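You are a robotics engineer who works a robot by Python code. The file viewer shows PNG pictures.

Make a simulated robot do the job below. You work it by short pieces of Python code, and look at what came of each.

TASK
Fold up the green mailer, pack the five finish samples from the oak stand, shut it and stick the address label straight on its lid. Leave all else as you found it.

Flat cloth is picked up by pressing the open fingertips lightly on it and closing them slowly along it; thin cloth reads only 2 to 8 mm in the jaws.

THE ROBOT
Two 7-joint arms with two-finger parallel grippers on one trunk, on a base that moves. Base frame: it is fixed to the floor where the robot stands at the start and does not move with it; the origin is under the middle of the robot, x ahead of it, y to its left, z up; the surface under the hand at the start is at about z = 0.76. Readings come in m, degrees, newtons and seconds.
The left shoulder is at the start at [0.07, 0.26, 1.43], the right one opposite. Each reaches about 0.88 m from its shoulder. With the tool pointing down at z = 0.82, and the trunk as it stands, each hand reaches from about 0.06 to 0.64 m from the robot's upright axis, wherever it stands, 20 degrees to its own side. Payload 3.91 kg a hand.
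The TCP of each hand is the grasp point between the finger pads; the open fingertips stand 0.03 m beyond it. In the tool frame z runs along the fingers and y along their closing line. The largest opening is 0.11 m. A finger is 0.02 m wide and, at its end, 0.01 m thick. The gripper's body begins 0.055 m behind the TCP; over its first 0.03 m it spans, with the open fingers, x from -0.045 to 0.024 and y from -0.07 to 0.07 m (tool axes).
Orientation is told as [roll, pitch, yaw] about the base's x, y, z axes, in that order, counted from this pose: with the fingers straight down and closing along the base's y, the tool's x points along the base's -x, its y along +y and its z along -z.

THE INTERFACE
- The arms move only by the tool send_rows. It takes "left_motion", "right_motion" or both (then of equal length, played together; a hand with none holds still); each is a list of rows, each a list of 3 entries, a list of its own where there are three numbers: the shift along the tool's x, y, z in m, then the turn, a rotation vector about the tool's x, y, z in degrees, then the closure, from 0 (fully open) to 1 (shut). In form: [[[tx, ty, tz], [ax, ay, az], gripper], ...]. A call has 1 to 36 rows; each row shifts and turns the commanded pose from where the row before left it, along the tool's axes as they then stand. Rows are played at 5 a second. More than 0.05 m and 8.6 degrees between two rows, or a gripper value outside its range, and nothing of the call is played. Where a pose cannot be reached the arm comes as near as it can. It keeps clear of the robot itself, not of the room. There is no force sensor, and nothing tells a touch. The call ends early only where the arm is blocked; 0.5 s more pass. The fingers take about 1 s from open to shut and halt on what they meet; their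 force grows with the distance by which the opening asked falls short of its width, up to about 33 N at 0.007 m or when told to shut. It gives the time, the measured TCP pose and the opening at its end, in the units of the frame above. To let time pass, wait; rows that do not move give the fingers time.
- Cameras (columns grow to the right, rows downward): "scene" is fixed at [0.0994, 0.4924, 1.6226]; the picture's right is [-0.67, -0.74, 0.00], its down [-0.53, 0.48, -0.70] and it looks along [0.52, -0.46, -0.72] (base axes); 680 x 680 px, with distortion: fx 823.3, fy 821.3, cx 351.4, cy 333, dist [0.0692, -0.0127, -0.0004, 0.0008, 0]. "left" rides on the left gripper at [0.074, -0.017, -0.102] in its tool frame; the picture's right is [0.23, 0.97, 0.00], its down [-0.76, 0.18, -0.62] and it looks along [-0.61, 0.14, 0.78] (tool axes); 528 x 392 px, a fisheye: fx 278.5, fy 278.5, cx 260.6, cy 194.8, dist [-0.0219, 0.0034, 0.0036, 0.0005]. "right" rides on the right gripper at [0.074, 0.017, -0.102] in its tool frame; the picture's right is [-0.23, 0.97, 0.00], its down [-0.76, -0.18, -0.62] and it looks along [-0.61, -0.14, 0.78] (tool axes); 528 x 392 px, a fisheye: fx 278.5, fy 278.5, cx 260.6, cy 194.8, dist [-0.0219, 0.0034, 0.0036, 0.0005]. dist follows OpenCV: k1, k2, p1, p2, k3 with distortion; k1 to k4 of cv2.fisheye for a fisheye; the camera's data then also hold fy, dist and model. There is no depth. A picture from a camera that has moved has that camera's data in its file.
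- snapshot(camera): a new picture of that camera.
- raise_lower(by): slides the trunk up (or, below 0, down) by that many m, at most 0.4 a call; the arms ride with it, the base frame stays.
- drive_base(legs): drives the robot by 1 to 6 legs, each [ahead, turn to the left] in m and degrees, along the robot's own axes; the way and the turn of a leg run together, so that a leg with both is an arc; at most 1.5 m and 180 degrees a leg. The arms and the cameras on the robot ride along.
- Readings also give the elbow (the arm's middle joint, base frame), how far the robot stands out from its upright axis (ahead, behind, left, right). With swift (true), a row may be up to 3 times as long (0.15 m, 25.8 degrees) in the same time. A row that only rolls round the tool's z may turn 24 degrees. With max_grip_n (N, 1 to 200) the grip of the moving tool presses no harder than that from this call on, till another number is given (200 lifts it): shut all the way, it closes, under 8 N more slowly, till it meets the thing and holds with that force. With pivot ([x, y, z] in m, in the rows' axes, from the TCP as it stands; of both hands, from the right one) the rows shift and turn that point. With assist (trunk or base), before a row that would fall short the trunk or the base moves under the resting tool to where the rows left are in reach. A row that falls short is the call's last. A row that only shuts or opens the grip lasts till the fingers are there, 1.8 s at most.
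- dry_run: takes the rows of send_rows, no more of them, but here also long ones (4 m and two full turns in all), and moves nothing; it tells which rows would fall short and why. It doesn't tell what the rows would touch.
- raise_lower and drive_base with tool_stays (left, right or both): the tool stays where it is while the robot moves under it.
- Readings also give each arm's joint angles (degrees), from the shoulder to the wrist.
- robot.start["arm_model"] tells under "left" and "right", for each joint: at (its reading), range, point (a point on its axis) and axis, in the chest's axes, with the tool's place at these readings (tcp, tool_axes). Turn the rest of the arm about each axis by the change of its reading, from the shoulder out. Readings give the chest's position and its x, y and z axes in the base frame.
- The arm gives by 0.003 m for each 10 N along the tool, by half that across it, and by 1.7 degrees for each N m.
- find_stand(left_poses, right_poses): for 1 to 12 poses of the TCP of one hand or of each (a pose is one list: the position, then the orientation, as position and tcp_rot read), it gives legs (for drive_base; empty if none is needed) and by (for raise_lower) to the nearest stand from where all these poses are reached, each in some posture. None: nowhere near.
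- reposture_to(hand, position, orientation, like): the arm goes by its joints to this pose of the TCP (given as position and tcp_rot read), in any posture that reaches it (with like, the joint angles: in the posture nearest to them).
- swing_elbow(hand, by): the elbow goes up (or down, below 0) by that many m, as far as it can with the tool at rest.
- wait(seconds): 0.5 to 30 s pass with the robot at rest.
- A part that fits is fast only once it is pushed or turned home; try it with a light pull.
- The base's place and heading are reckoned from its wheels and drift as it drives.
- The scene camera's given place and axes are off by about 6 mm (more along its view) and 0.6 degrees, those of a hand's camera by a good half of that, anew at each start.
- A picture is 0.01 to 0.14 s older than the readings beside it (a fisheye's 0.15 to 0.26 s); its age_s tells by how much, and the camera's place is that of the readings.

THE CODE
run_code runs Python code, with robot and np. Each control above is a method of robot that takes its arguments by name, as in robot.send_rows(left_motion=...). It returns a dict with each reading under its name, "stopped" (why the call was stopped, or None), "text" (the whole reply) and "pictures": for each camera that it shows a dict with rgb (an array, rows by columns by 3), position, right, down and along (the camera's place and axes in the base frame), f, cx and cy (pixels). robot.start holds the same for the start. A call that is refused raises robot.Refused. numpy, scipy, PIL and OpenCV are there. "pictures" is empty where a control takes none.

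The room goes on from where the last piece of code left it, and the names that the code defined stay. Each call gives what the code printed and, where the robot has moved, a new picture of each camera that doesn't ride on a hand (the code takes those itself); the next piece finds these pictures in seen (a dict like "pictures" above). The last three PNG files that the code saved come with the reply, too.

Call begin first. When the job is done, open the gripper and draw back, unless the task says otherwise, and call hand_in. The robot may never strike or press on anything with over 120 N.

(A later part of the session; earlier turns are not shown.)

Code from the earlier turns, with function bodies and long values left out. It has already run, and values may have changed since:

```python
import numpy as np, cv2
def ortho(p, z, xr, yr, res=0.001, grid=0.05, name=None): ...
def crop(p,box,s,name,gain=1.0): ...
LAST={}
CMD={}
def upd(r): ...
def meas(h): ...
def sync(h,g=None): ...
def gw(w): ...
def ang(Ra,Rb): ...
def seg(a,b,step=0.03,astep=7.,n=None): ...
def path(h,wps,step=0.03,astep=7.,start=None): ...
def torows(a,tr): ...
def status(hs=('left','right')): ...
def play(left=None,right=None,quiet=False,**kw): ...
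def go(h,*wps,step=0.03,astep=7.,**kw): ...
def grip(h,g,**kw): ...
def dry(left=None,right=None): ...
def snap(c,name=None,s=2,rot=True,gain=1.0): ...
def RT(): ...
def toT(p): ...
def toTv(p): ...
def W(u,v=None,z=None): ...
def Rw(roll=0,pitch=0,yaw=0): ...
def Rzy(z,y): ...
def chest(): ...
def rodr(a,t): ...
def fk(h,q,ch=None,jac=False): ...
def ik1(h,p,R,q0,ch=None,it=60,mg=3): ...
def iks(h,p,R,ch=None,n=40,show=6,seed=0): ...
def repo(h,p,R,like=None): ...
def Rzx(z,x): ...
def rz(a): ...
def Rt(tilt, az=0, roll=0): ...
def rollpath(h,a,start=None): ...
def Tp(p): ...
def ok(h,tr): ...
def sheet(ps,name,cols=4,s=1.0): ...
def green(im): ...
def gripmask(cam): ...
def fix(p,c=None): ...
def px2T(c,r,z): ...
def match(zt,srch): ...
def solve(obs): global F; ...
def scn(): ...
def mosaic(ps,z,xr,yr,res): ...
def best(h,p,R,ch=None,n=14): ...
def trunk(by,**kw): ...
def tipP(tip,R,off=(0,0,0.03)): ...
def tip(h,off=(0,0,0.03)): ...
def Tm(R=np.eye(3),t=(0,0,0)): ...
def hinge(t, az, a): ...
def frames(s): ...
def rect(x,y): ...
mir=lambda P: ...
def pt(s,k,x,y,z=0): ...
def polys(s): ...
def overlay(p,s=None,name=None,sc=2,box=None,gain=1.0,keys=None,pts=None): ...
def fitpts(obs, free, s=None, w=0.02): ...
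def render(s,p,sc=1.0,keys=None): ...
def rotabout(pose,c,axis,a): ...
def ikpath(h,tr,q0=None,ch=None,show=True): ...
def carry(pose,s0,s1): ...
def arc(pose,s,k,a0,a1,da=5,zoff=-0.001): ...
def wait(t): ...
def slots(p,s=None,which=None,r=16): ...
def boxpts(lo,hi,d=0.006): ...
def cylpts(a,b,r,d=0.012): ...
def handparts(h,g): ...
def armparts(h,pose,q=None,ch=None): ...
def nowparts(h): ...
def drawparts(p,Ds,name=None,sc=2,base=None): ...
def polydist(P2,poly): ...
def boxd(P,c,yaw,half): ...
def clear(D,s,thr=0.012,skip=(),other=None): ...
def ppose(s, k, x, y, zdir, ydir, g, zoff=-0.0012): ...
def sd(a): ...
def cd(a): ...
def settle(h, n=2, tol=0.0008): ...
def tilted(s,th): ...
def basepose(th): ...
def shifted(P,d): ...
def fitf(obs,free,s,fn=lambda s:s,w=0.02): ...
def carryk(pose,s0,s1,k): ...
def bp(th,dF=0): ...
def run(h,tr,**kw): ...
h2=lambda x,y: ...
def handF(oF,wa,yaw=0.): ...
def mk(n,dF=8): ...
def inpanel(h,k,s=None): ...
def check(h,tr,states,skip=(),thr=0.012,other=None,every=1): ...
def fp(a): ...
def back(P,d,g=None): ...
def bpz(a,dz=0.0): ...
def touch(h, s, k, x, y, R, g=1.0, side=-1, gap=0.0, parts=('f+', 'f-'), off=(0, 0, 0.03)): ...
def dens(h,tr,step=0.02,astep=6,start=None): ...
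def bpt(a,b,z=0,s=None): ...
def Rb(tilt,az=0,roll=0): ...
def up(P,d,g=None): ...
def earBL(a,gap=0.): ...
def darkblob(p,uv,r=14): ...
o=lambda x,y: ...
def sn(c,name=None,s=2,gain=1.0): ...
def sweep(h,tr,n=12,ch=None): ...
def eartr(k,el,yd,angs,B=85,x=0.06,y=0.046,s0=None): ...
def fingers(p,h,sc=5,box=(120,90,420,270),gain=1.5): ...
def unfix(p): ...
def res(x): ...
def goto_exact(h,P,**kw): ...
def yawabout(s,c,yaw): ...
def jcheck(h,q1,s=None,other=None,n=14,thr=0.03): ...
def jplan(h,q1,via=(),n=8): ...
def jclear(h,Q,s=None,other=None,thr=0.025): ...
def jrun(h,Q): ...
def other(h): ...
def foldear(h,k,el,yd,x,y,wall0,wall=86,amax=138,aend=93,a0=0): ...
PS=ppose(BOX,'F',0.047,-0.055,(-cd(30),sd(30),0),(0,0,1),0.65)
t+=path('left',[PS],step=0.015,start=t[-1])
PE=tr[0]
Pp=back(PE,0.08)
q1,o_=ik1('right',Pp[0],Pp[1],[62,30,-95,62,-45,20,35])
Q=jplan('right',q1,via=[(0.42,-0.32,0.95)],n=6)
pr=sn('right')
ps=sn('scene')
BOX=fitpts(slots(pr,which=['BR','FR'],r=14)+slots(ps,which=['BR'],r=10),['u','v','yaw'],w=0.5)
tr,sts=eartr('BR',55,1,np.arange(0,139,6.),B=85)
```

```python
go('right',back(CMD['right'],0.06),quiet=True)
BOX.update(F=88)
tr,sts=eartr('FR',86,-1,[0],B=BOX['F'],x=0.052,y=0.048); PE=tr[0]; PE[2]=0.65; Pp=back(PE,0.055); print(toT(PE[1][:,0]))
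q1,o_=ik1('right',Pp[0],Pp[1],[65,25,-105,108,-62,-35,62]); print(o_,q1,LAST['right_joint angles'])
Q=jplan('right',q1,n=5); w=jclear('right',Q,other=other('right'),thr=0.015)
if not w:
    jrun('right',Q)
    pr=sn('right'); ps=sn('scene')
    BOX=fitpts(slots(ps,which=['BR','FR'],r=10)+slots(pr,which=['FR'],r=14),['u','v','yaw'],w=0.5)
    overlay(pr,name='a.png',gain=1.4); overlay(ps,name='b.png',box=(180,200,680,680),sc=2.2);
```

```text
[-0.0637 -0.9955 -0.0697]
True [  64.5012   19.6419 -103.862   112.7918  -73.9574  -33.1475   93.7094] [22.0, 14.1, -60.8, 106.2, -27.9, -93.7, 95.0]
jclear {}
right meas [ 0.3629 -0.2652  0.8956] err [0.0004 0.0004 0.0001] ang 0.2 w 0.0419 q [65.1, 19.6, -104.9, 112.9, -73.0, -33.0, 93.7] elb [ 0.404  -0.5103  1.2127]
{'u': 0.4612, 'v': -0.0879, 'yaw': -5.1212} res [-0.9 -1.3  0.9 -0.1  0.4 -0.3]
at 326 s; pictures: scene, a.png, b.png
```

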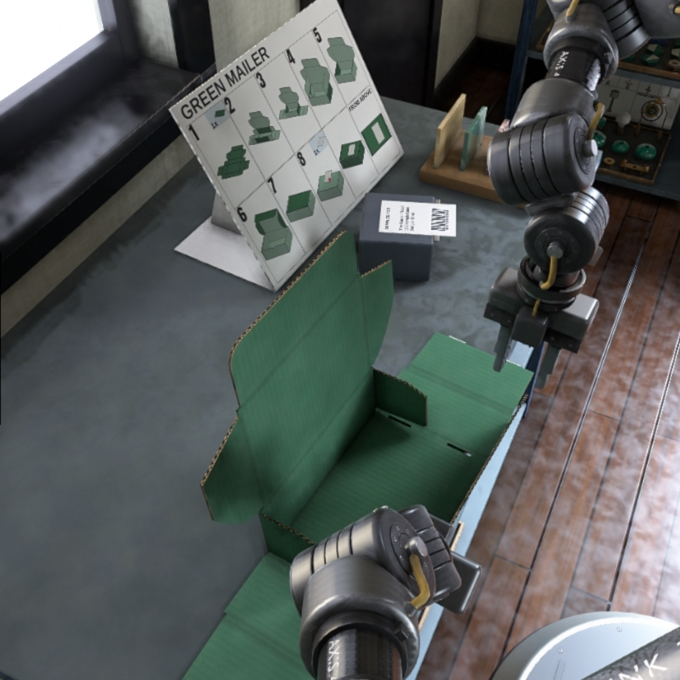

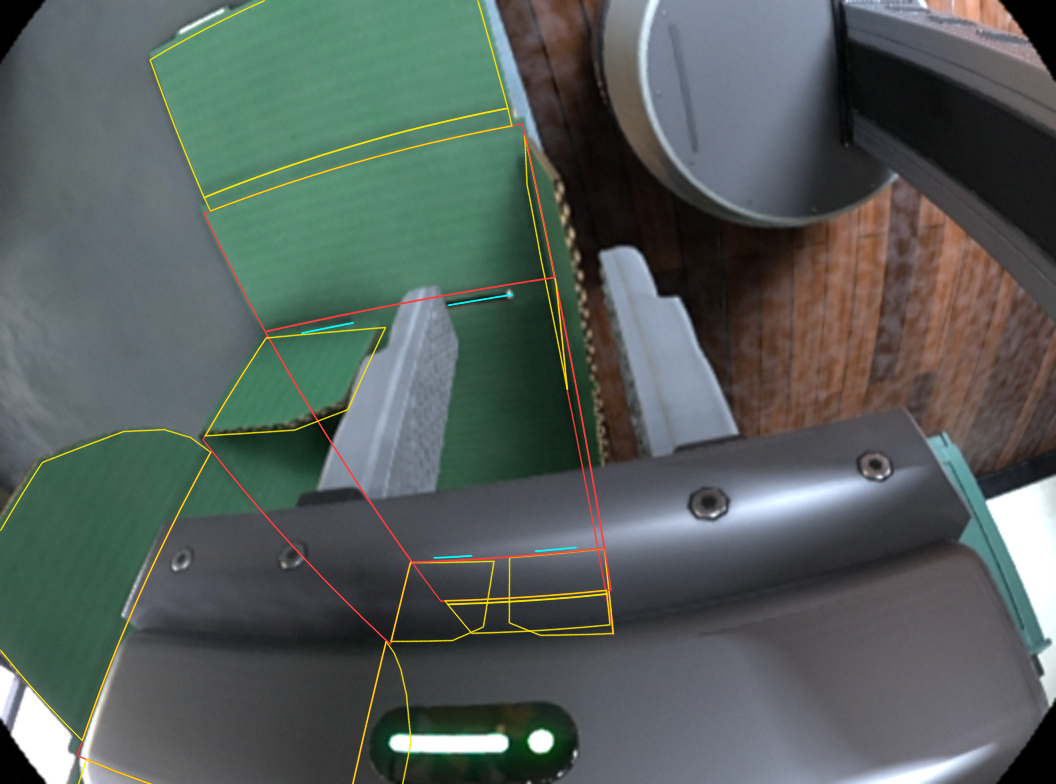

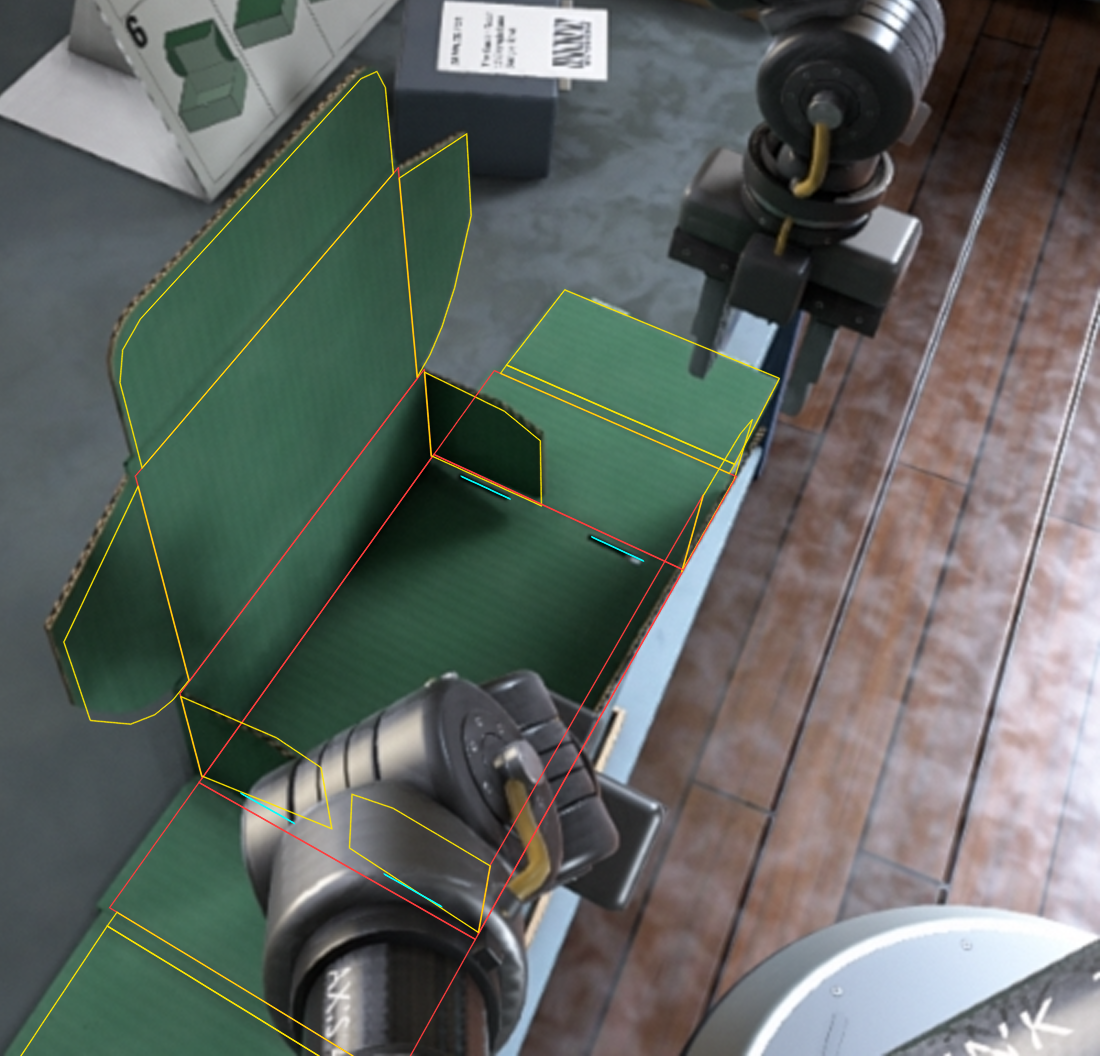

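```python
BOX.update(F=83,yaw=-5.3,DL=0)
p1,p2=foldear('right','FR',86,-1,0.052,0.048,83,wall=85)
```

```text
check right 6 {}
check right 29 {}
right meas [ 0.3526 -0.254   0.8389] err [-0.0005  0.0007 -0.0015] ang 0.2 w 0.039 q [61.3, 15.7, -113.8, 106.5, -62.0, -42.6, 90.8] elb [ 0.3947 -0.485   1.1812]
right meas [ 0.3529 -0.254   0.839 ] err [-0.0002  0.0007 -0.0014] ang 0.2 w 0.0022 q [61.3, 15.8, -113.7, 106.5, -62.0, -42.6, 90.8] elb [ 0.3938 -0.4856  1.1818]
right meas [ 0.4035 -0.1667  0.8429] err [ 0.0011 -0.0013 -0.0012] ang 0.3 w 0.0019 q [73.2, -7.1, -126.2, 85.6, -58.4, -16.3, -38.5] elb [ 0.4284 -0.3401  1.2432]
right meas [ 0.4147 -0.2037  0.8452] err [-0.0011  0.0008 -0.0003] ang 0.3 w 0.0019 q [69.2, 3.8, -116.6, 88.4, -61.8, -20.9, -3.7] elb [ 0.4239 -0.4093  1.2229]
at 339 s; pictures: scene, a.png
```

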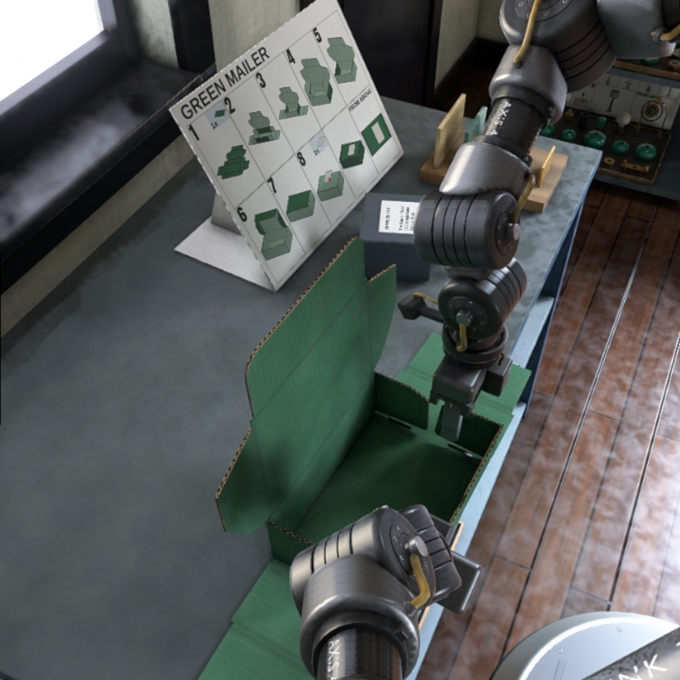

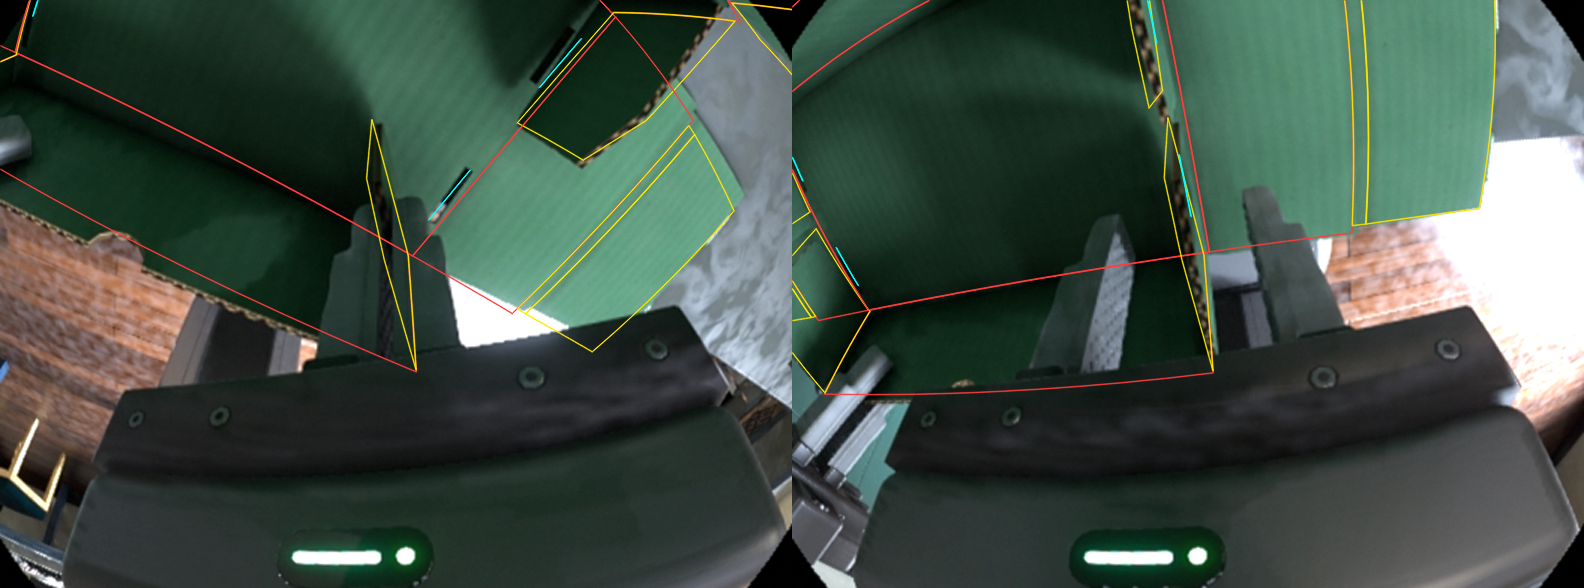

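```python
go('right',back(CMD['right'],0.06),quiet=True)
Rv=Rt(35,70,0)
q1,o_=ik1('right',tipP((0.43,-0.27,0.94),Rv),Rv,[60,40,-100,110,-30,-20,-110]); Q=jplan('right',q1,n=4); w=jclear('right',Q,other=other('right'),thr=0.015)
assert not w; jrun('right',Q); grip('right',0.0,quiet=True)
ps=sn('scene'); pr=sn('right')
BOX=fitpts(slots(ps,which=['BR','FR'],r=10)+slots(pr,which=['BL','BR','FR'],r=10),['u','v','yaw'],w=0.3)
inpanel('left','F'); overlay(pr,name='a.png',gain=1.4); overlay(ps,name='b.png',box=(180,200,680,680),sc=2.2);
```

```text
jclear {}
right meas [ 0.4262 -0.2839  0.9624] err [ 0.0006  0.0013 -0.0012] ang 0.1 w 0.0417 q [64.1, 45.0, -98.5, 119.4, -35.8, -23.9, -106.6] elb [ 0.3313 -0.655   1.2402]
{'u': 0.4558, 'v': -0.0899, 'yaw': -4.6225} res [-2.  -4.7  5.3 -1.9  1.5 -4.6 -3.7 -1.2]
tip [ 0.0506 -0.0687  0.0033] y [-0.0343 -0.0205  0.9992] z [-0.866   0.4997 -0.0195]
at 346 s; pictures: scene, a.png, b.png
```

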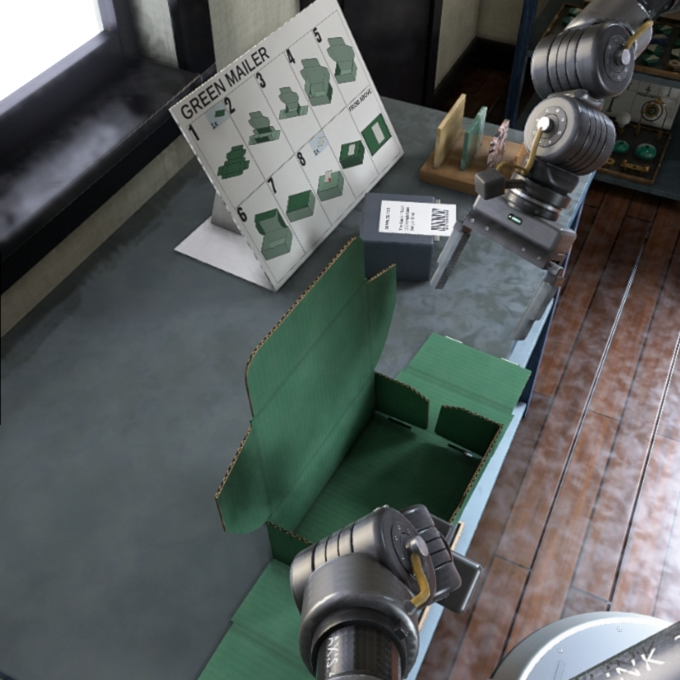

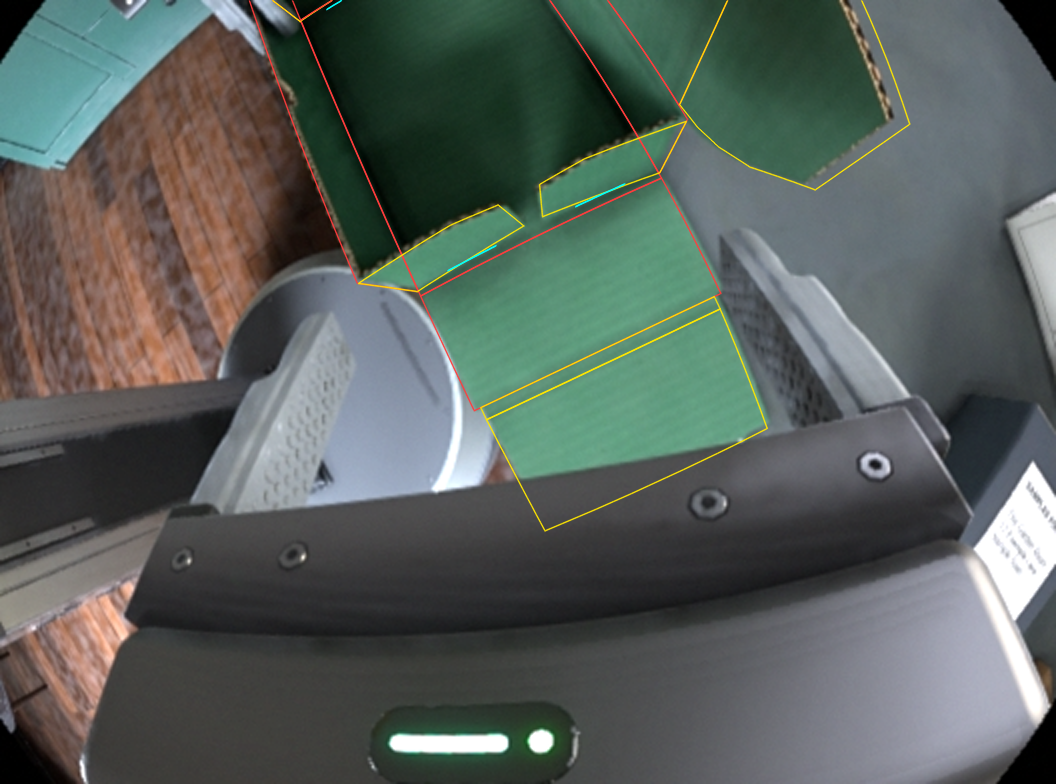

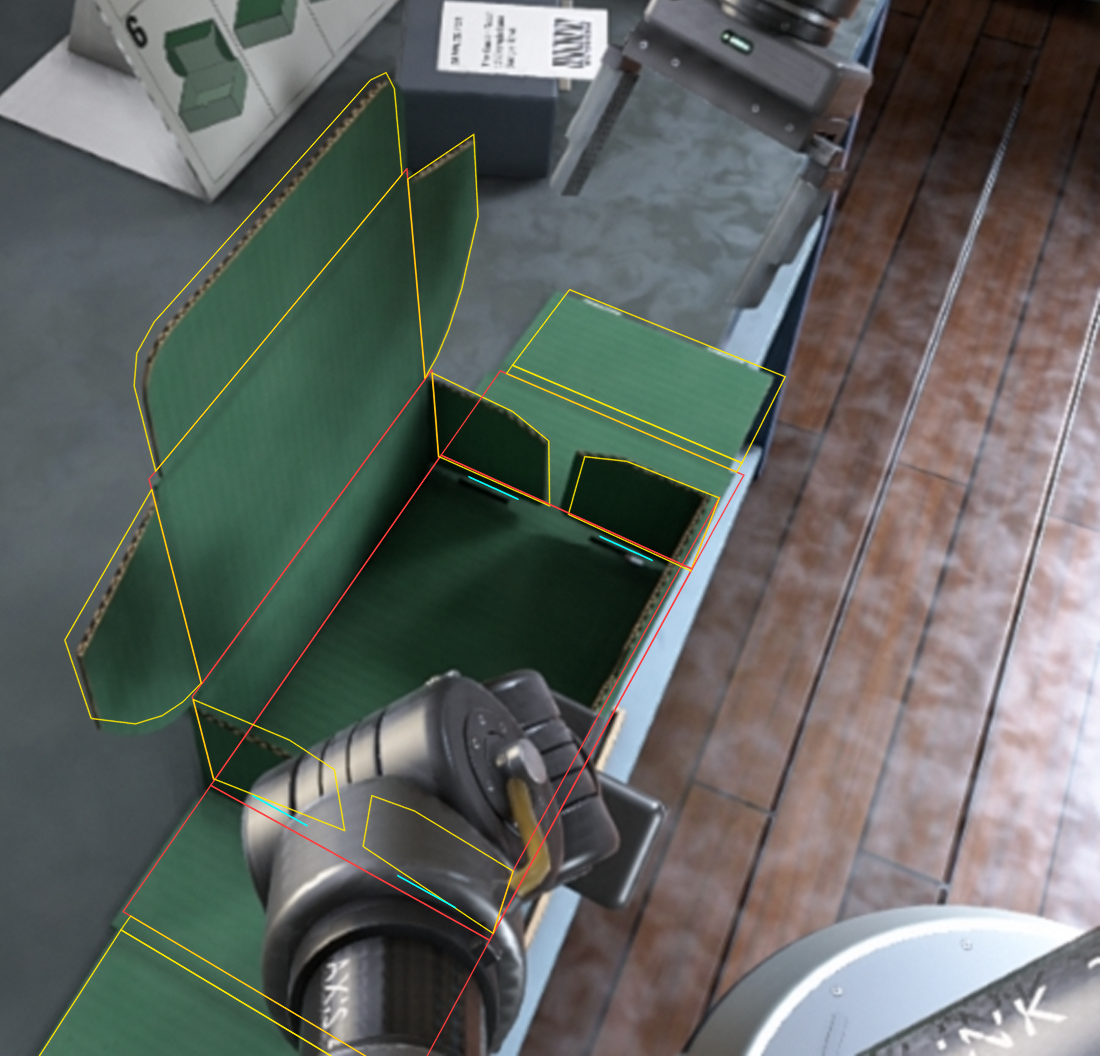

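```python
BOX.update(u=0.460,v=-0.089,yaw=-4.0,F=87,B=88)
grip('left',1.0)
S=dict(BOX,u=0.447,v=-0.10,yaw=0.,F=90.5)
P=carryk(CMD['left'],BOX,S,'F')
run('left',path('left',[up(CMD['left'],0.0015),up(P,0.0015),P],step=0.005,astep=1.5)); BOX=S
grip('left',0.9,quiet=True); grip('left',0.65,quiet=True); go('left',back(CMD['left'],0.06),quiet=True)
Rv=Rt(35,-75,0)
q1,o_=ik1('left',tipP((0.42,0.10,0.92),Rv),Rv,[60,45,-100,110,-30,-20,-110]); Q=jplan('left',q1,n=4); w=jclear('left',Q,other=other('left'),thr=0.015)
assert not w; jrun('left',Q); grip('left',0.0,quiet=True)
ps=sn('scene'); pl=sn('left'); pr=sn('right')
overlay(pl,name='a.png',gain=1.3); overlay(pr,name='c.png',gain=1.4); overlay(ps,name='b.png',box=(180,200,680,680),sc=2.2);
```

```text
left meas [0.3785 0.0003 0.8398] err [-0.0002 -0.0003 -0.0002] ang 0.1 w 0.0027 q [49.5, 41.5, -97.9, 103.8, -33.9, -17.3, 38.5] elb [0.3104 0.3368 1.1717]
left meas [ 0.3634 -0.0146  0.8398] err [-0.001   0.0016 -0.0004] ang 0.3 w 0.0029 q [48.2, 40.1, -97.2, 105.6, -35.1, -20.1, 45.2] elb [0.3105 0.3278 1.1622]
jclear {}
left meas [0.4146 0.1166 0.9446] err [-0.0011  0.0001  0.0002] ang 0.2 w 0.0387 q [62.2, 63.0, -100.7, 114.9, -30.7, -6.3, -126.8] elb [0.2559 0.4345 1.2765]
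at 358 s; pictures: scene, a.png, c.png, b.png
```

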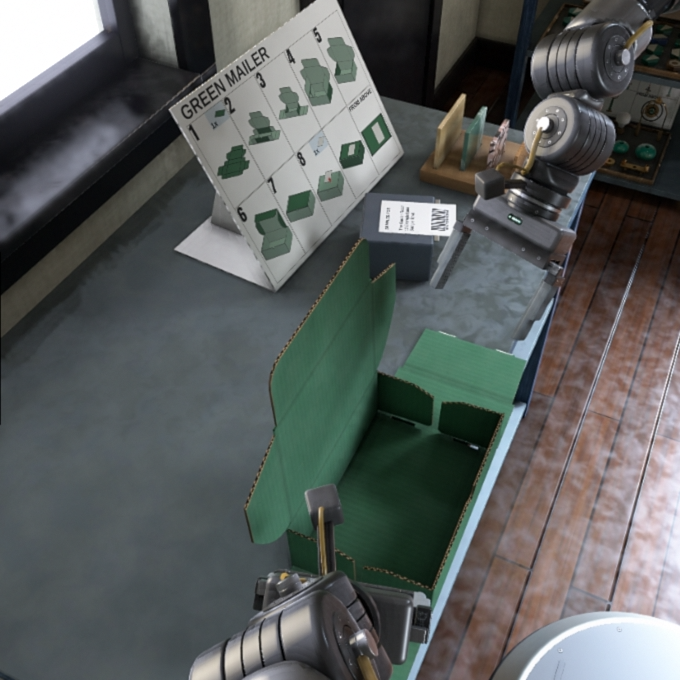

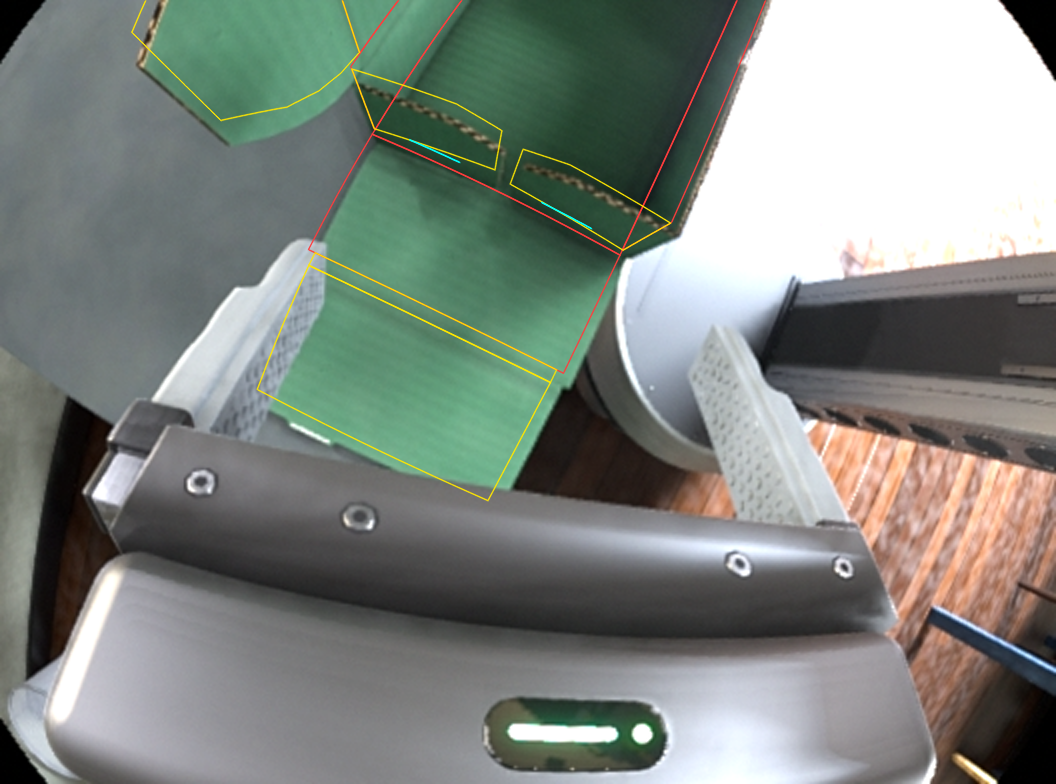

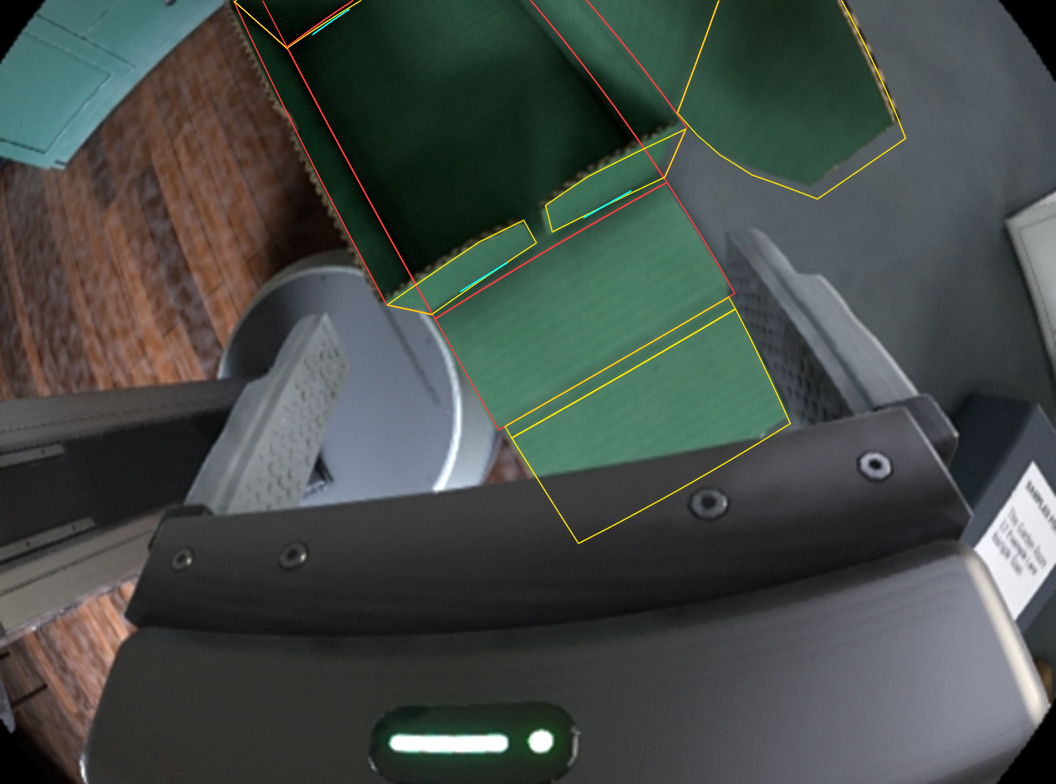

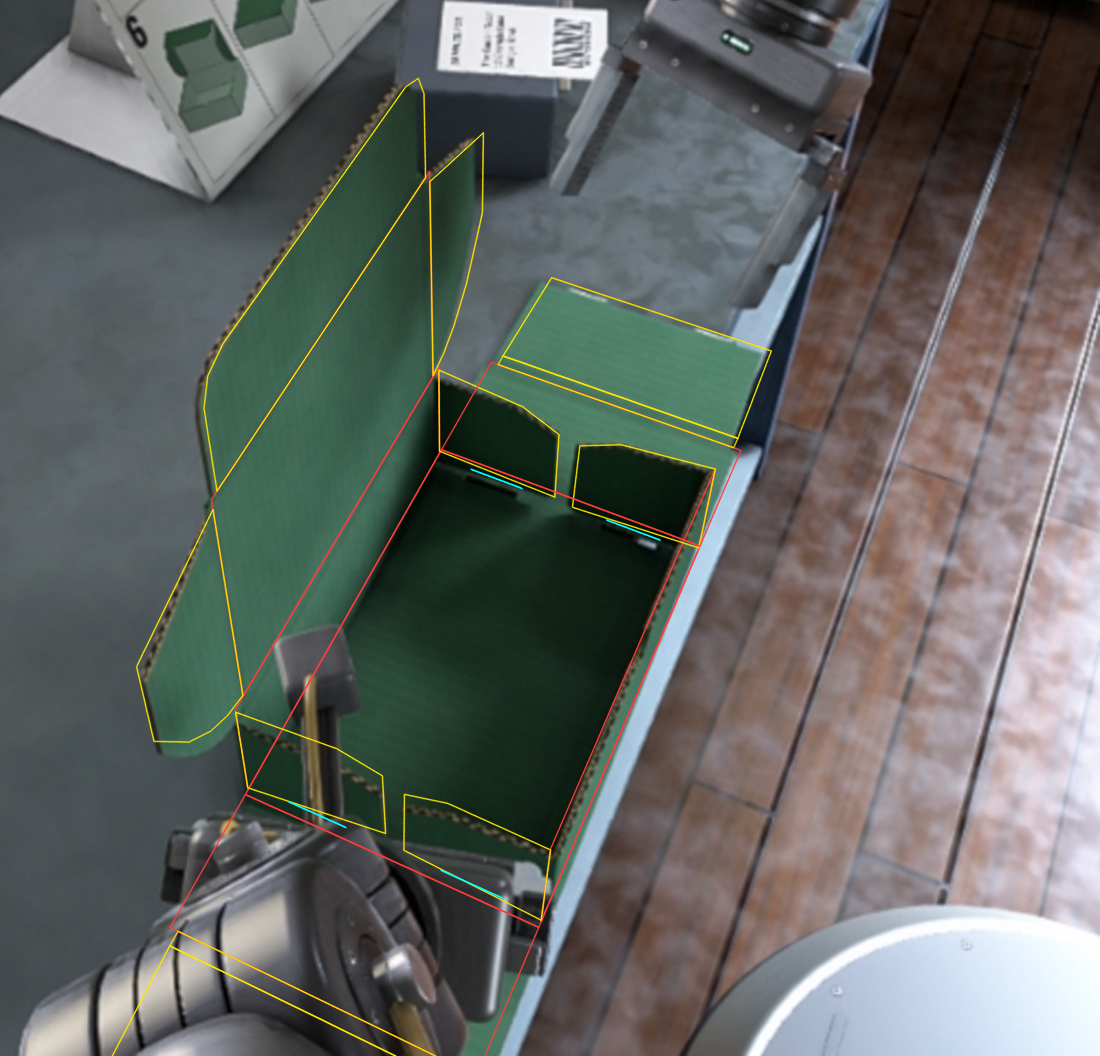

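```python
o=lambda x,y:(180+x/2.2-0.27,200+y/2.2-0.27)
obs=[(pl,'F',0.077,-0.122,h2(680,236)),(pl,'B',0.0785,0.122,h2(358,82)),(pl,'L',0.0775,0.0815,h2(570,389)),(pr,'F',0.077,0.122,h2(385,302)),(pr,'B',0.0785,-0.122,h2(686,122)),(pr,'R',0.0775,-0.0815,h2(497,428)),(pr,'R2',0.077,0.0745,h2(785,417)),
(pl,'BL',0.076,-0.06,h2(503,152)),(pl,'FL',0.076,0.06,h2(523,168)),(pr,'BR',0.076,0.06,h2(541,203)),(pr,'FR',0.076,-0.06,h2(524,218)),(ps,'base',0.043,-0.119,o(492,486)),(ps,'R2',0.077,0.0745,o(545,281)),(ps,'R2',0.077,-0.0745,o(766,357)),(ps,'F',0.077,-0.122,o(548,855)),(ps,'F',0.077,0.122,o(713,473))]
BOX=fitpts(obs,['u','v','yaw','F','B','BL','FL','BR','FR'])
cp,cR=chest()
def sidetr(k,seq,x=0.045,dep=0.02,yd=1,az=0,lift=0.0015):
    sg=1 if k=='L' else -1; sts=[dict(BOX,**{k:a,k+'1':b/2,k+'2':b/2}) for a,b in seq]
    return [up(ppose(s,k+'2',x,sg*(0.0755-dep),(-sd(az),-sg*cd(az),0),(0,0,yd),1.0),lift*min(1,(s[k+'1']/20))) for s in sts],sts
seq=[(0,b) for b in range(0,171,10)]+[(0,b) for b in (150,130,110)]+[(a,110) for a in range(10,81,10)]
for zc in (1.37,1.28,1.2):
    ch=(np.array([cp[0],cp[1],zc]),cR); print('trunk',zc)
    for h,k in (('left','L'),('right','R')):
        for yd in (1,-1):
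            tr,sts=sidetr(k,seq,yd=yd); print(' ',h,yd,np.round(toT(tr[0][1][:,0]),1),end=' '); sweep(h,tr,n=10,ch=ch)
```

```text
{'u': 0.4432, 'v': -0.0959, 'yaw': 0.9917, 'F': 92.0207, 'B': 87.5089, 'BL': 90.5451, 'FL': 89.9021, 'BR': 91.0404, 'FR': 90.769} res [-2.2 -2.4 -2.2 -1.5  1.1 -3.3 -0.4 -1.5 -4.1 -1.9 -0.7 -1.1  1.3 -1.3 -0.2 -0.1 -0.3 -0.1 -0.   0.  -0.7  0.5  1.6 -0.3  0.6  0.5  0.8 -1.9  3.5  0.9 -0.1
 -1. ]
trunk 1.37
  left 1 [-0.  1.  0.] bad 16 margin 3 [-18.  11. -23.  60.  38.  43. -59.] [   5.  -18.  -19.    5.   81.   71. -169.]
  left -1 [ 0. -1.  0.] bad 0 margin 24 [-21.   1.  10.  65. -11.  46.  86.] [-21.   4. -40.  81.  46.  28. -89.]
  right 1 [-0.  1.  0.] bad 0 margin 11 [-17. -11.  22.  60. -36.  42.  60.] [ -23.  -12.  -28.   75.   24.   36. -107.]
  right -1 [ 0. -1.  0.] bad 17 margin 3 [-16.   4. -29.  59.  37.  42. -68.] [  -4.  -16. -144.   10.   81.  -89. -169.]
trunk 1.28
  left 1 [-0.  1.  0.] bad 18 margin 3 [-24.  24. -37.  88.  49.  22. -62.] [   8.  -20.   -4.    5.   81.   90. -169.]
  left -1 [ 0. -1.  0.] bad 0 margin 3 [-13.  31. -62.  84.  72.  12. 128.] [ -6.  19. -78. 100.  81.   4. -91.]
  right 1 [-0.  1.  0.] bad 0 margin 6 [-27. -17.  20.  89. -31.  26.  69.] [ -34.  -17.  -23.   98.   10.   24. -122.]
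  right -1 [ 0. -1.  0.] bad 19 margin 3 [-21.  15. -42.  87.  47.  22. -72.] [   6.  -20. -144.    5.   81.  -56. -169.]
trunk 1.2
  left 1 [-0.  1.  0.] bad 20 margin 3 [-25.  34. -46. 108.  58.  10. -68.] [ -19.  -14.  -49.   36.   81.   53. -169.]
  left -1 [ 0. -1.  0.] bad 0 margin 3 [-13.  40. -67. 106.  75.   5. 116.] [  -6.   20.  -79.  120.   81.    1. -109.]
  right 1 [-0.  1.  0.] bad 0 margin 3 [ -6.  29. -76. 105.  77.   3. 105.] [  -3.    7.  -83.  110.   81.    0. -113.]
  right -1 [ 0. -1.  0.] bad 20 margin 3 [-21.  23. -50. 107.  54.  10. -81.] [ -18.  -20.  -59.   24.   81.   44. -169.]
at 358 s; pictures: none, as the robot has not moved
```

```python
tr,sts=sidetr('L',[(0,0)],yd=-1); PE=tr[0]; PE[2]=0.7; Pp=back(PE,0.05)
print(toT(PE[0]+PE[1][:,2]*0.03))
q1,o_=ik1('left',Pp[0],Pp[1],[-21,5,-10,68,5,46,86]); print(o_,q1,LAST['left_joint angles'])
grip('left',0.7,quiet=True)
Q=jplan('left',q1,via=[(0.32,0.17,0.88)],n=8); w=jclear('left',Q,other=other('left'),thr=0.02)
if not w:
    jrun('left',Q)
    pl=sn('left'); overlay(pl,name='a.png',gain=1.5)
    tr,sts=sidetr('L',seq,yd=-1)
    t=path('left',[PE]+tr,astep=8); print(len(t)); ok('left',t)
```

```text
[0.3833 0.1586 0.762 ]
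True [-26.6711   3.6672   0.0837  66.1836   4.9213  50.2425  97.1141] [62.2, 63.0, -100.7, 114.8, -30.6, -6.2, -126.8]
jclear {}
left meas [0.3042 0.1568 0.7629] err [ 0.0007 -0.0008 -0.0007] ang 0.1 w 0.0336 q [-26.7, 4.1, -0.8, 66.6, 6.4, 49.7, 98.1] elb [-0.0607  0.1379  1.0195]
62
at 369 s; pictures: scene, a.png
```

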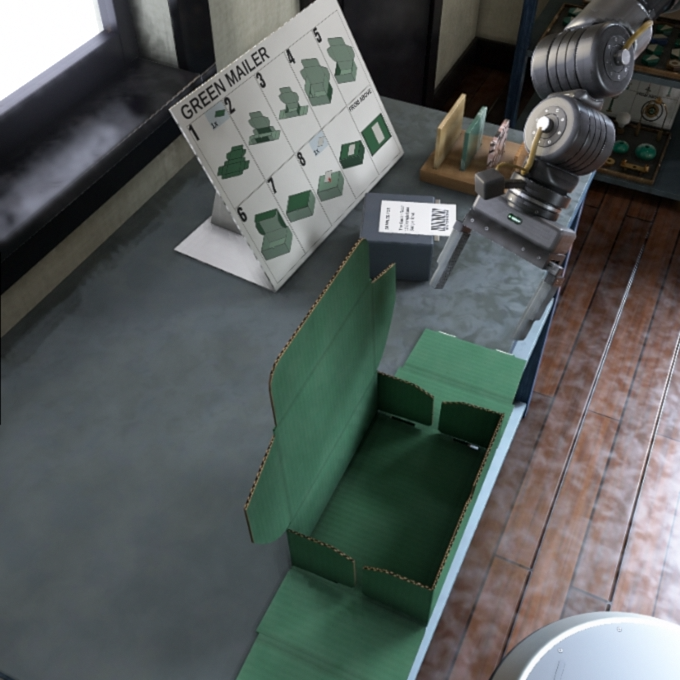

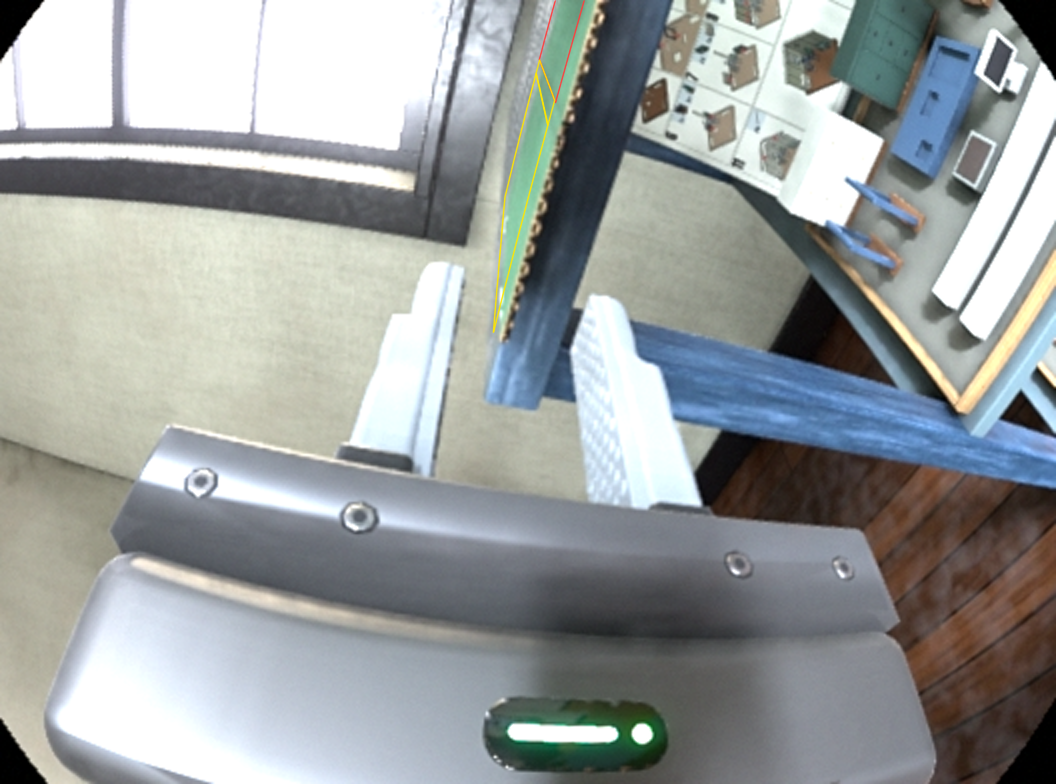

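```python
tr,sts=sidetr('L',[(0,0)],yd=-1,dep=0.025); PE=up(tr[0],-0.0005,0.7)
go('left',PE,step=0.015); grip('left',1.0)
tr,sts=sidetr('L',[(0,b) for b in range(5,101,5)],yd=-1,dep=0.025)
run('left',tr)
pl=sn('left'); ps=sn('scene'); overlay(pl,sts[-1],name='a.png',gain=1.3);overlay(ps,sts[-1],name='b.png',box=(180,380,580,680),sc=2.5);
```

```text
left meas [0.3586 0.1578 0.7627] err [ 0.0003 -0.0003  0.0012] ang 0.1 w 0.0336 q [-20.5, 4.2, -0.7, 63.9, 5.3, 46.2, 97.4] elb [-0.0219  0.1415  1.0048]
left meas [0.3588 0.1576 0.7626] err [ 0.0005 -0.0005  0.0011] ang 0.1 w 0.002 q [-20.5, 4.2, -0.7, 63.9, 5.3, 46.3, 97.4] elb [-0.0214  0.1407  1.0061]
left meas [0.3592 0.1038 0.8143] err [-0.      0.0001 -0.0011] ang 0.3 w 0.002 q [-23.1, 10.9, -27.1, 78.6, 36.9, 31.8, 10.1] elb [-0.0391  0.1716  1.0181]
at 376 s; pictures: scene, a.png, b.png
```

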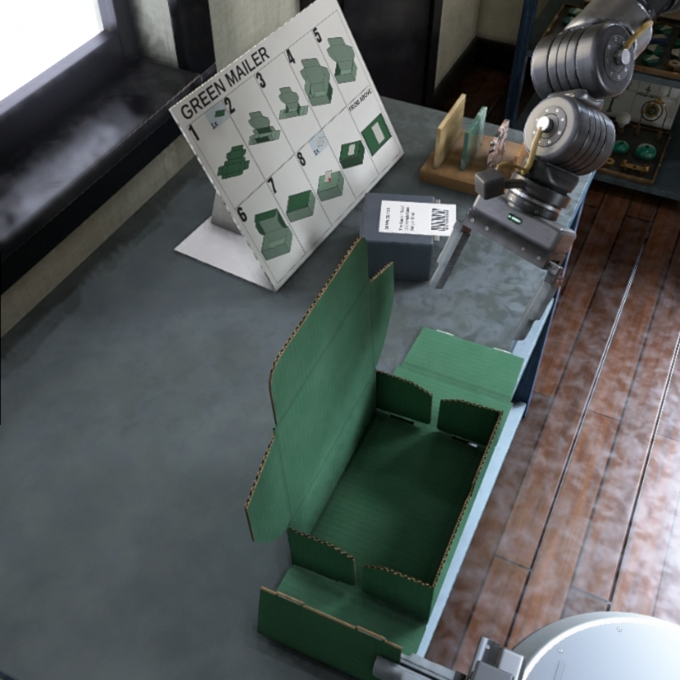

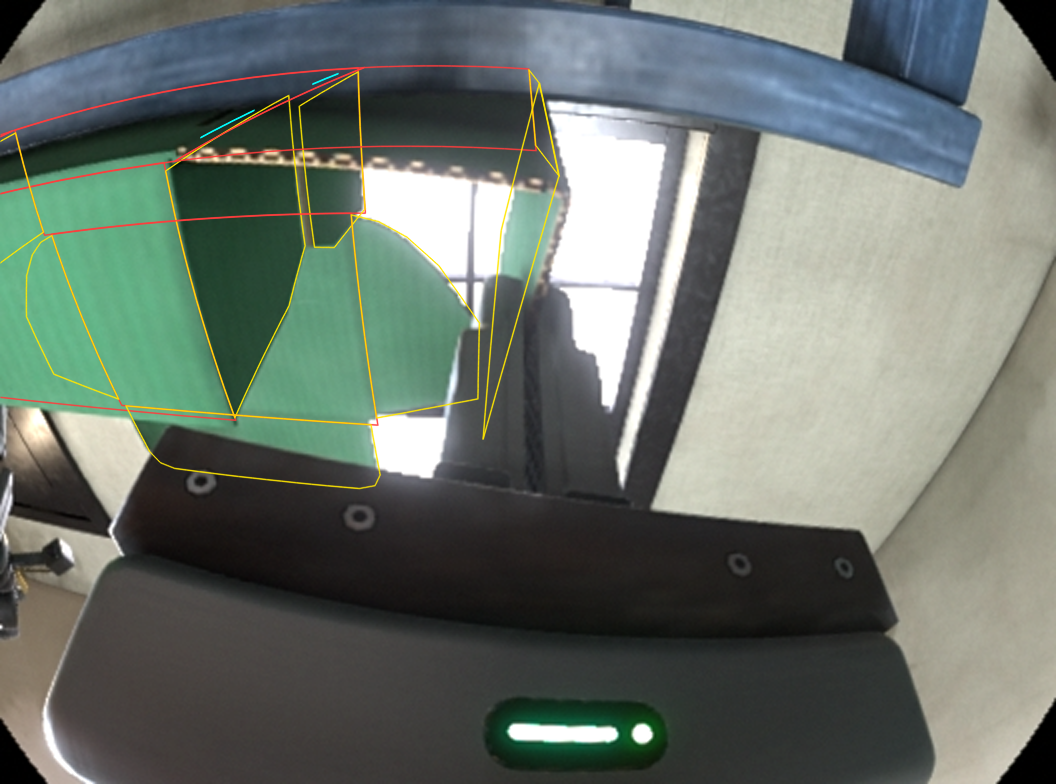

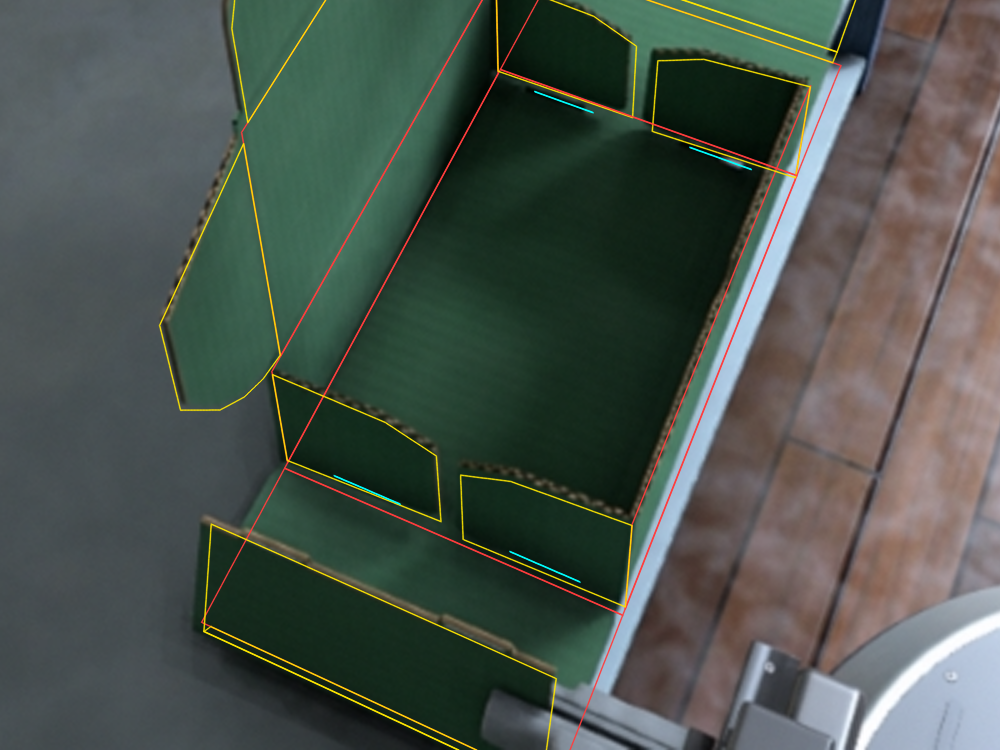

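```python
crop(pl,(220,60,320,160),10,'a.png',1.6)
im=overlay(pl,sts[-1],sc=10,box=(220,60,320,160),gain=1.6,name='b.png')
```

```text
at 376 s; pictures: a.png, b.png
```

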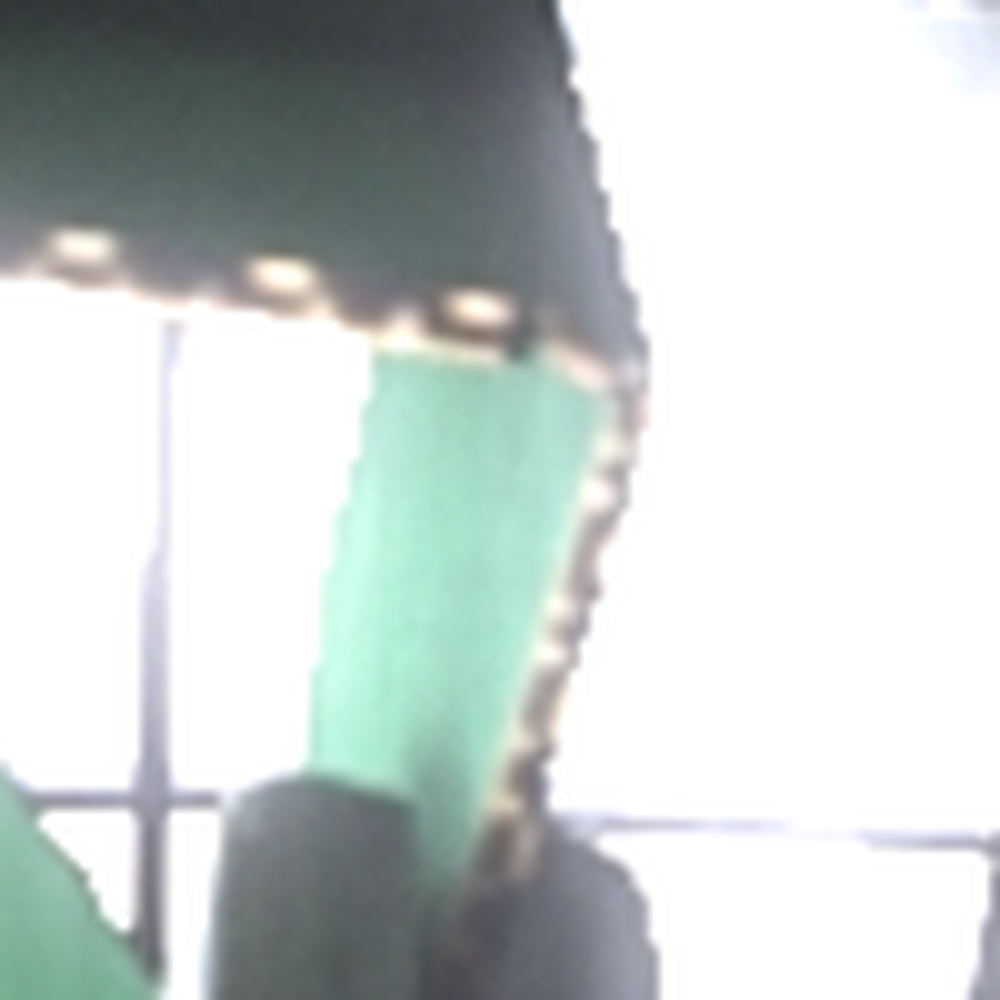

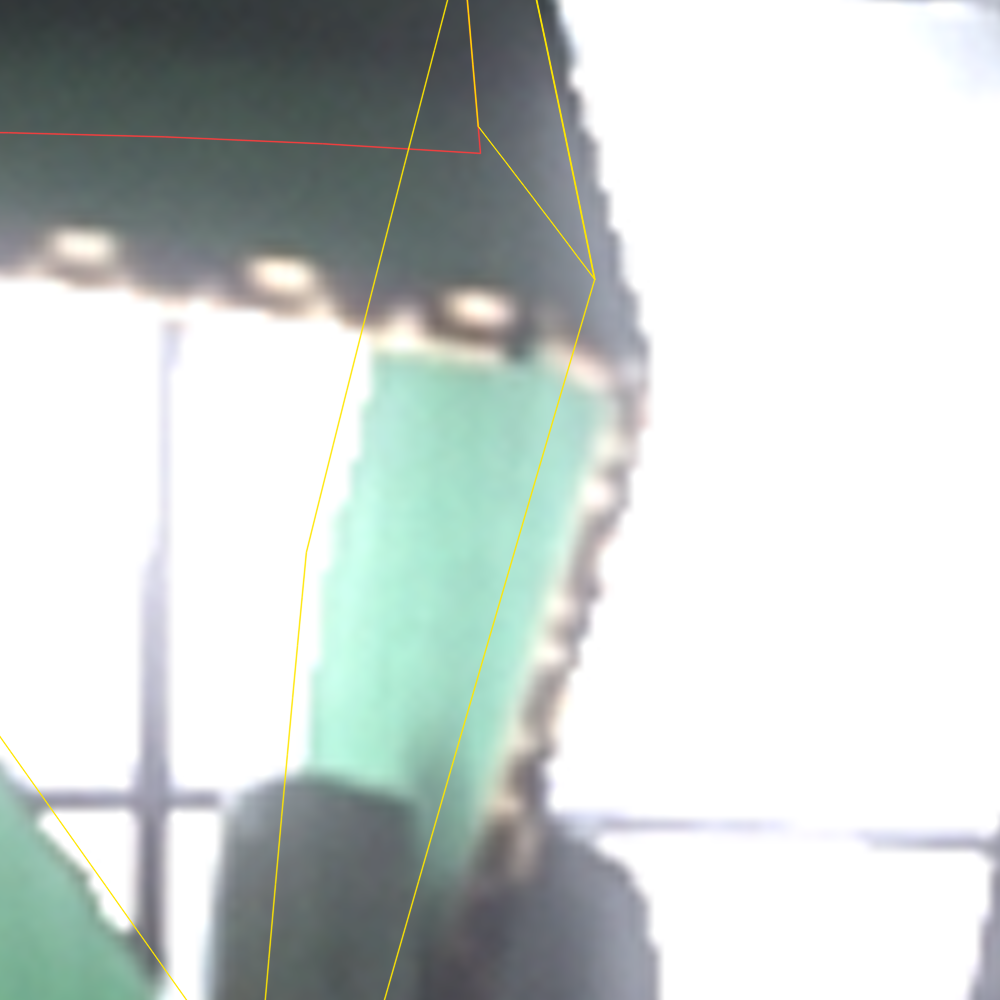

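```python
tr,sts=sidetr('L',[(0,b) for b in range(105,141,5)],yd=-1,dep=0.025)
run('left',tr)
pl=sn('left'); ps=sn('scene'); overlay(pl,sts[-1],name='a.png',gain=1.3)
crop(pl,(220,60,320,160),8,'b.png',1.5)
```

```text
left meas [0.3593 0.0755 0.8025] err [-0.0005  0.0013  0.0004] ang 0.2 w 0.002 q [-19.2, 9.7, -36.1, 72.3, 47.1, 31.4, -25.6] elb [-0.0233  0.1601  1.0079]
at 378 s; pictures: scene, a.png, b.png
```

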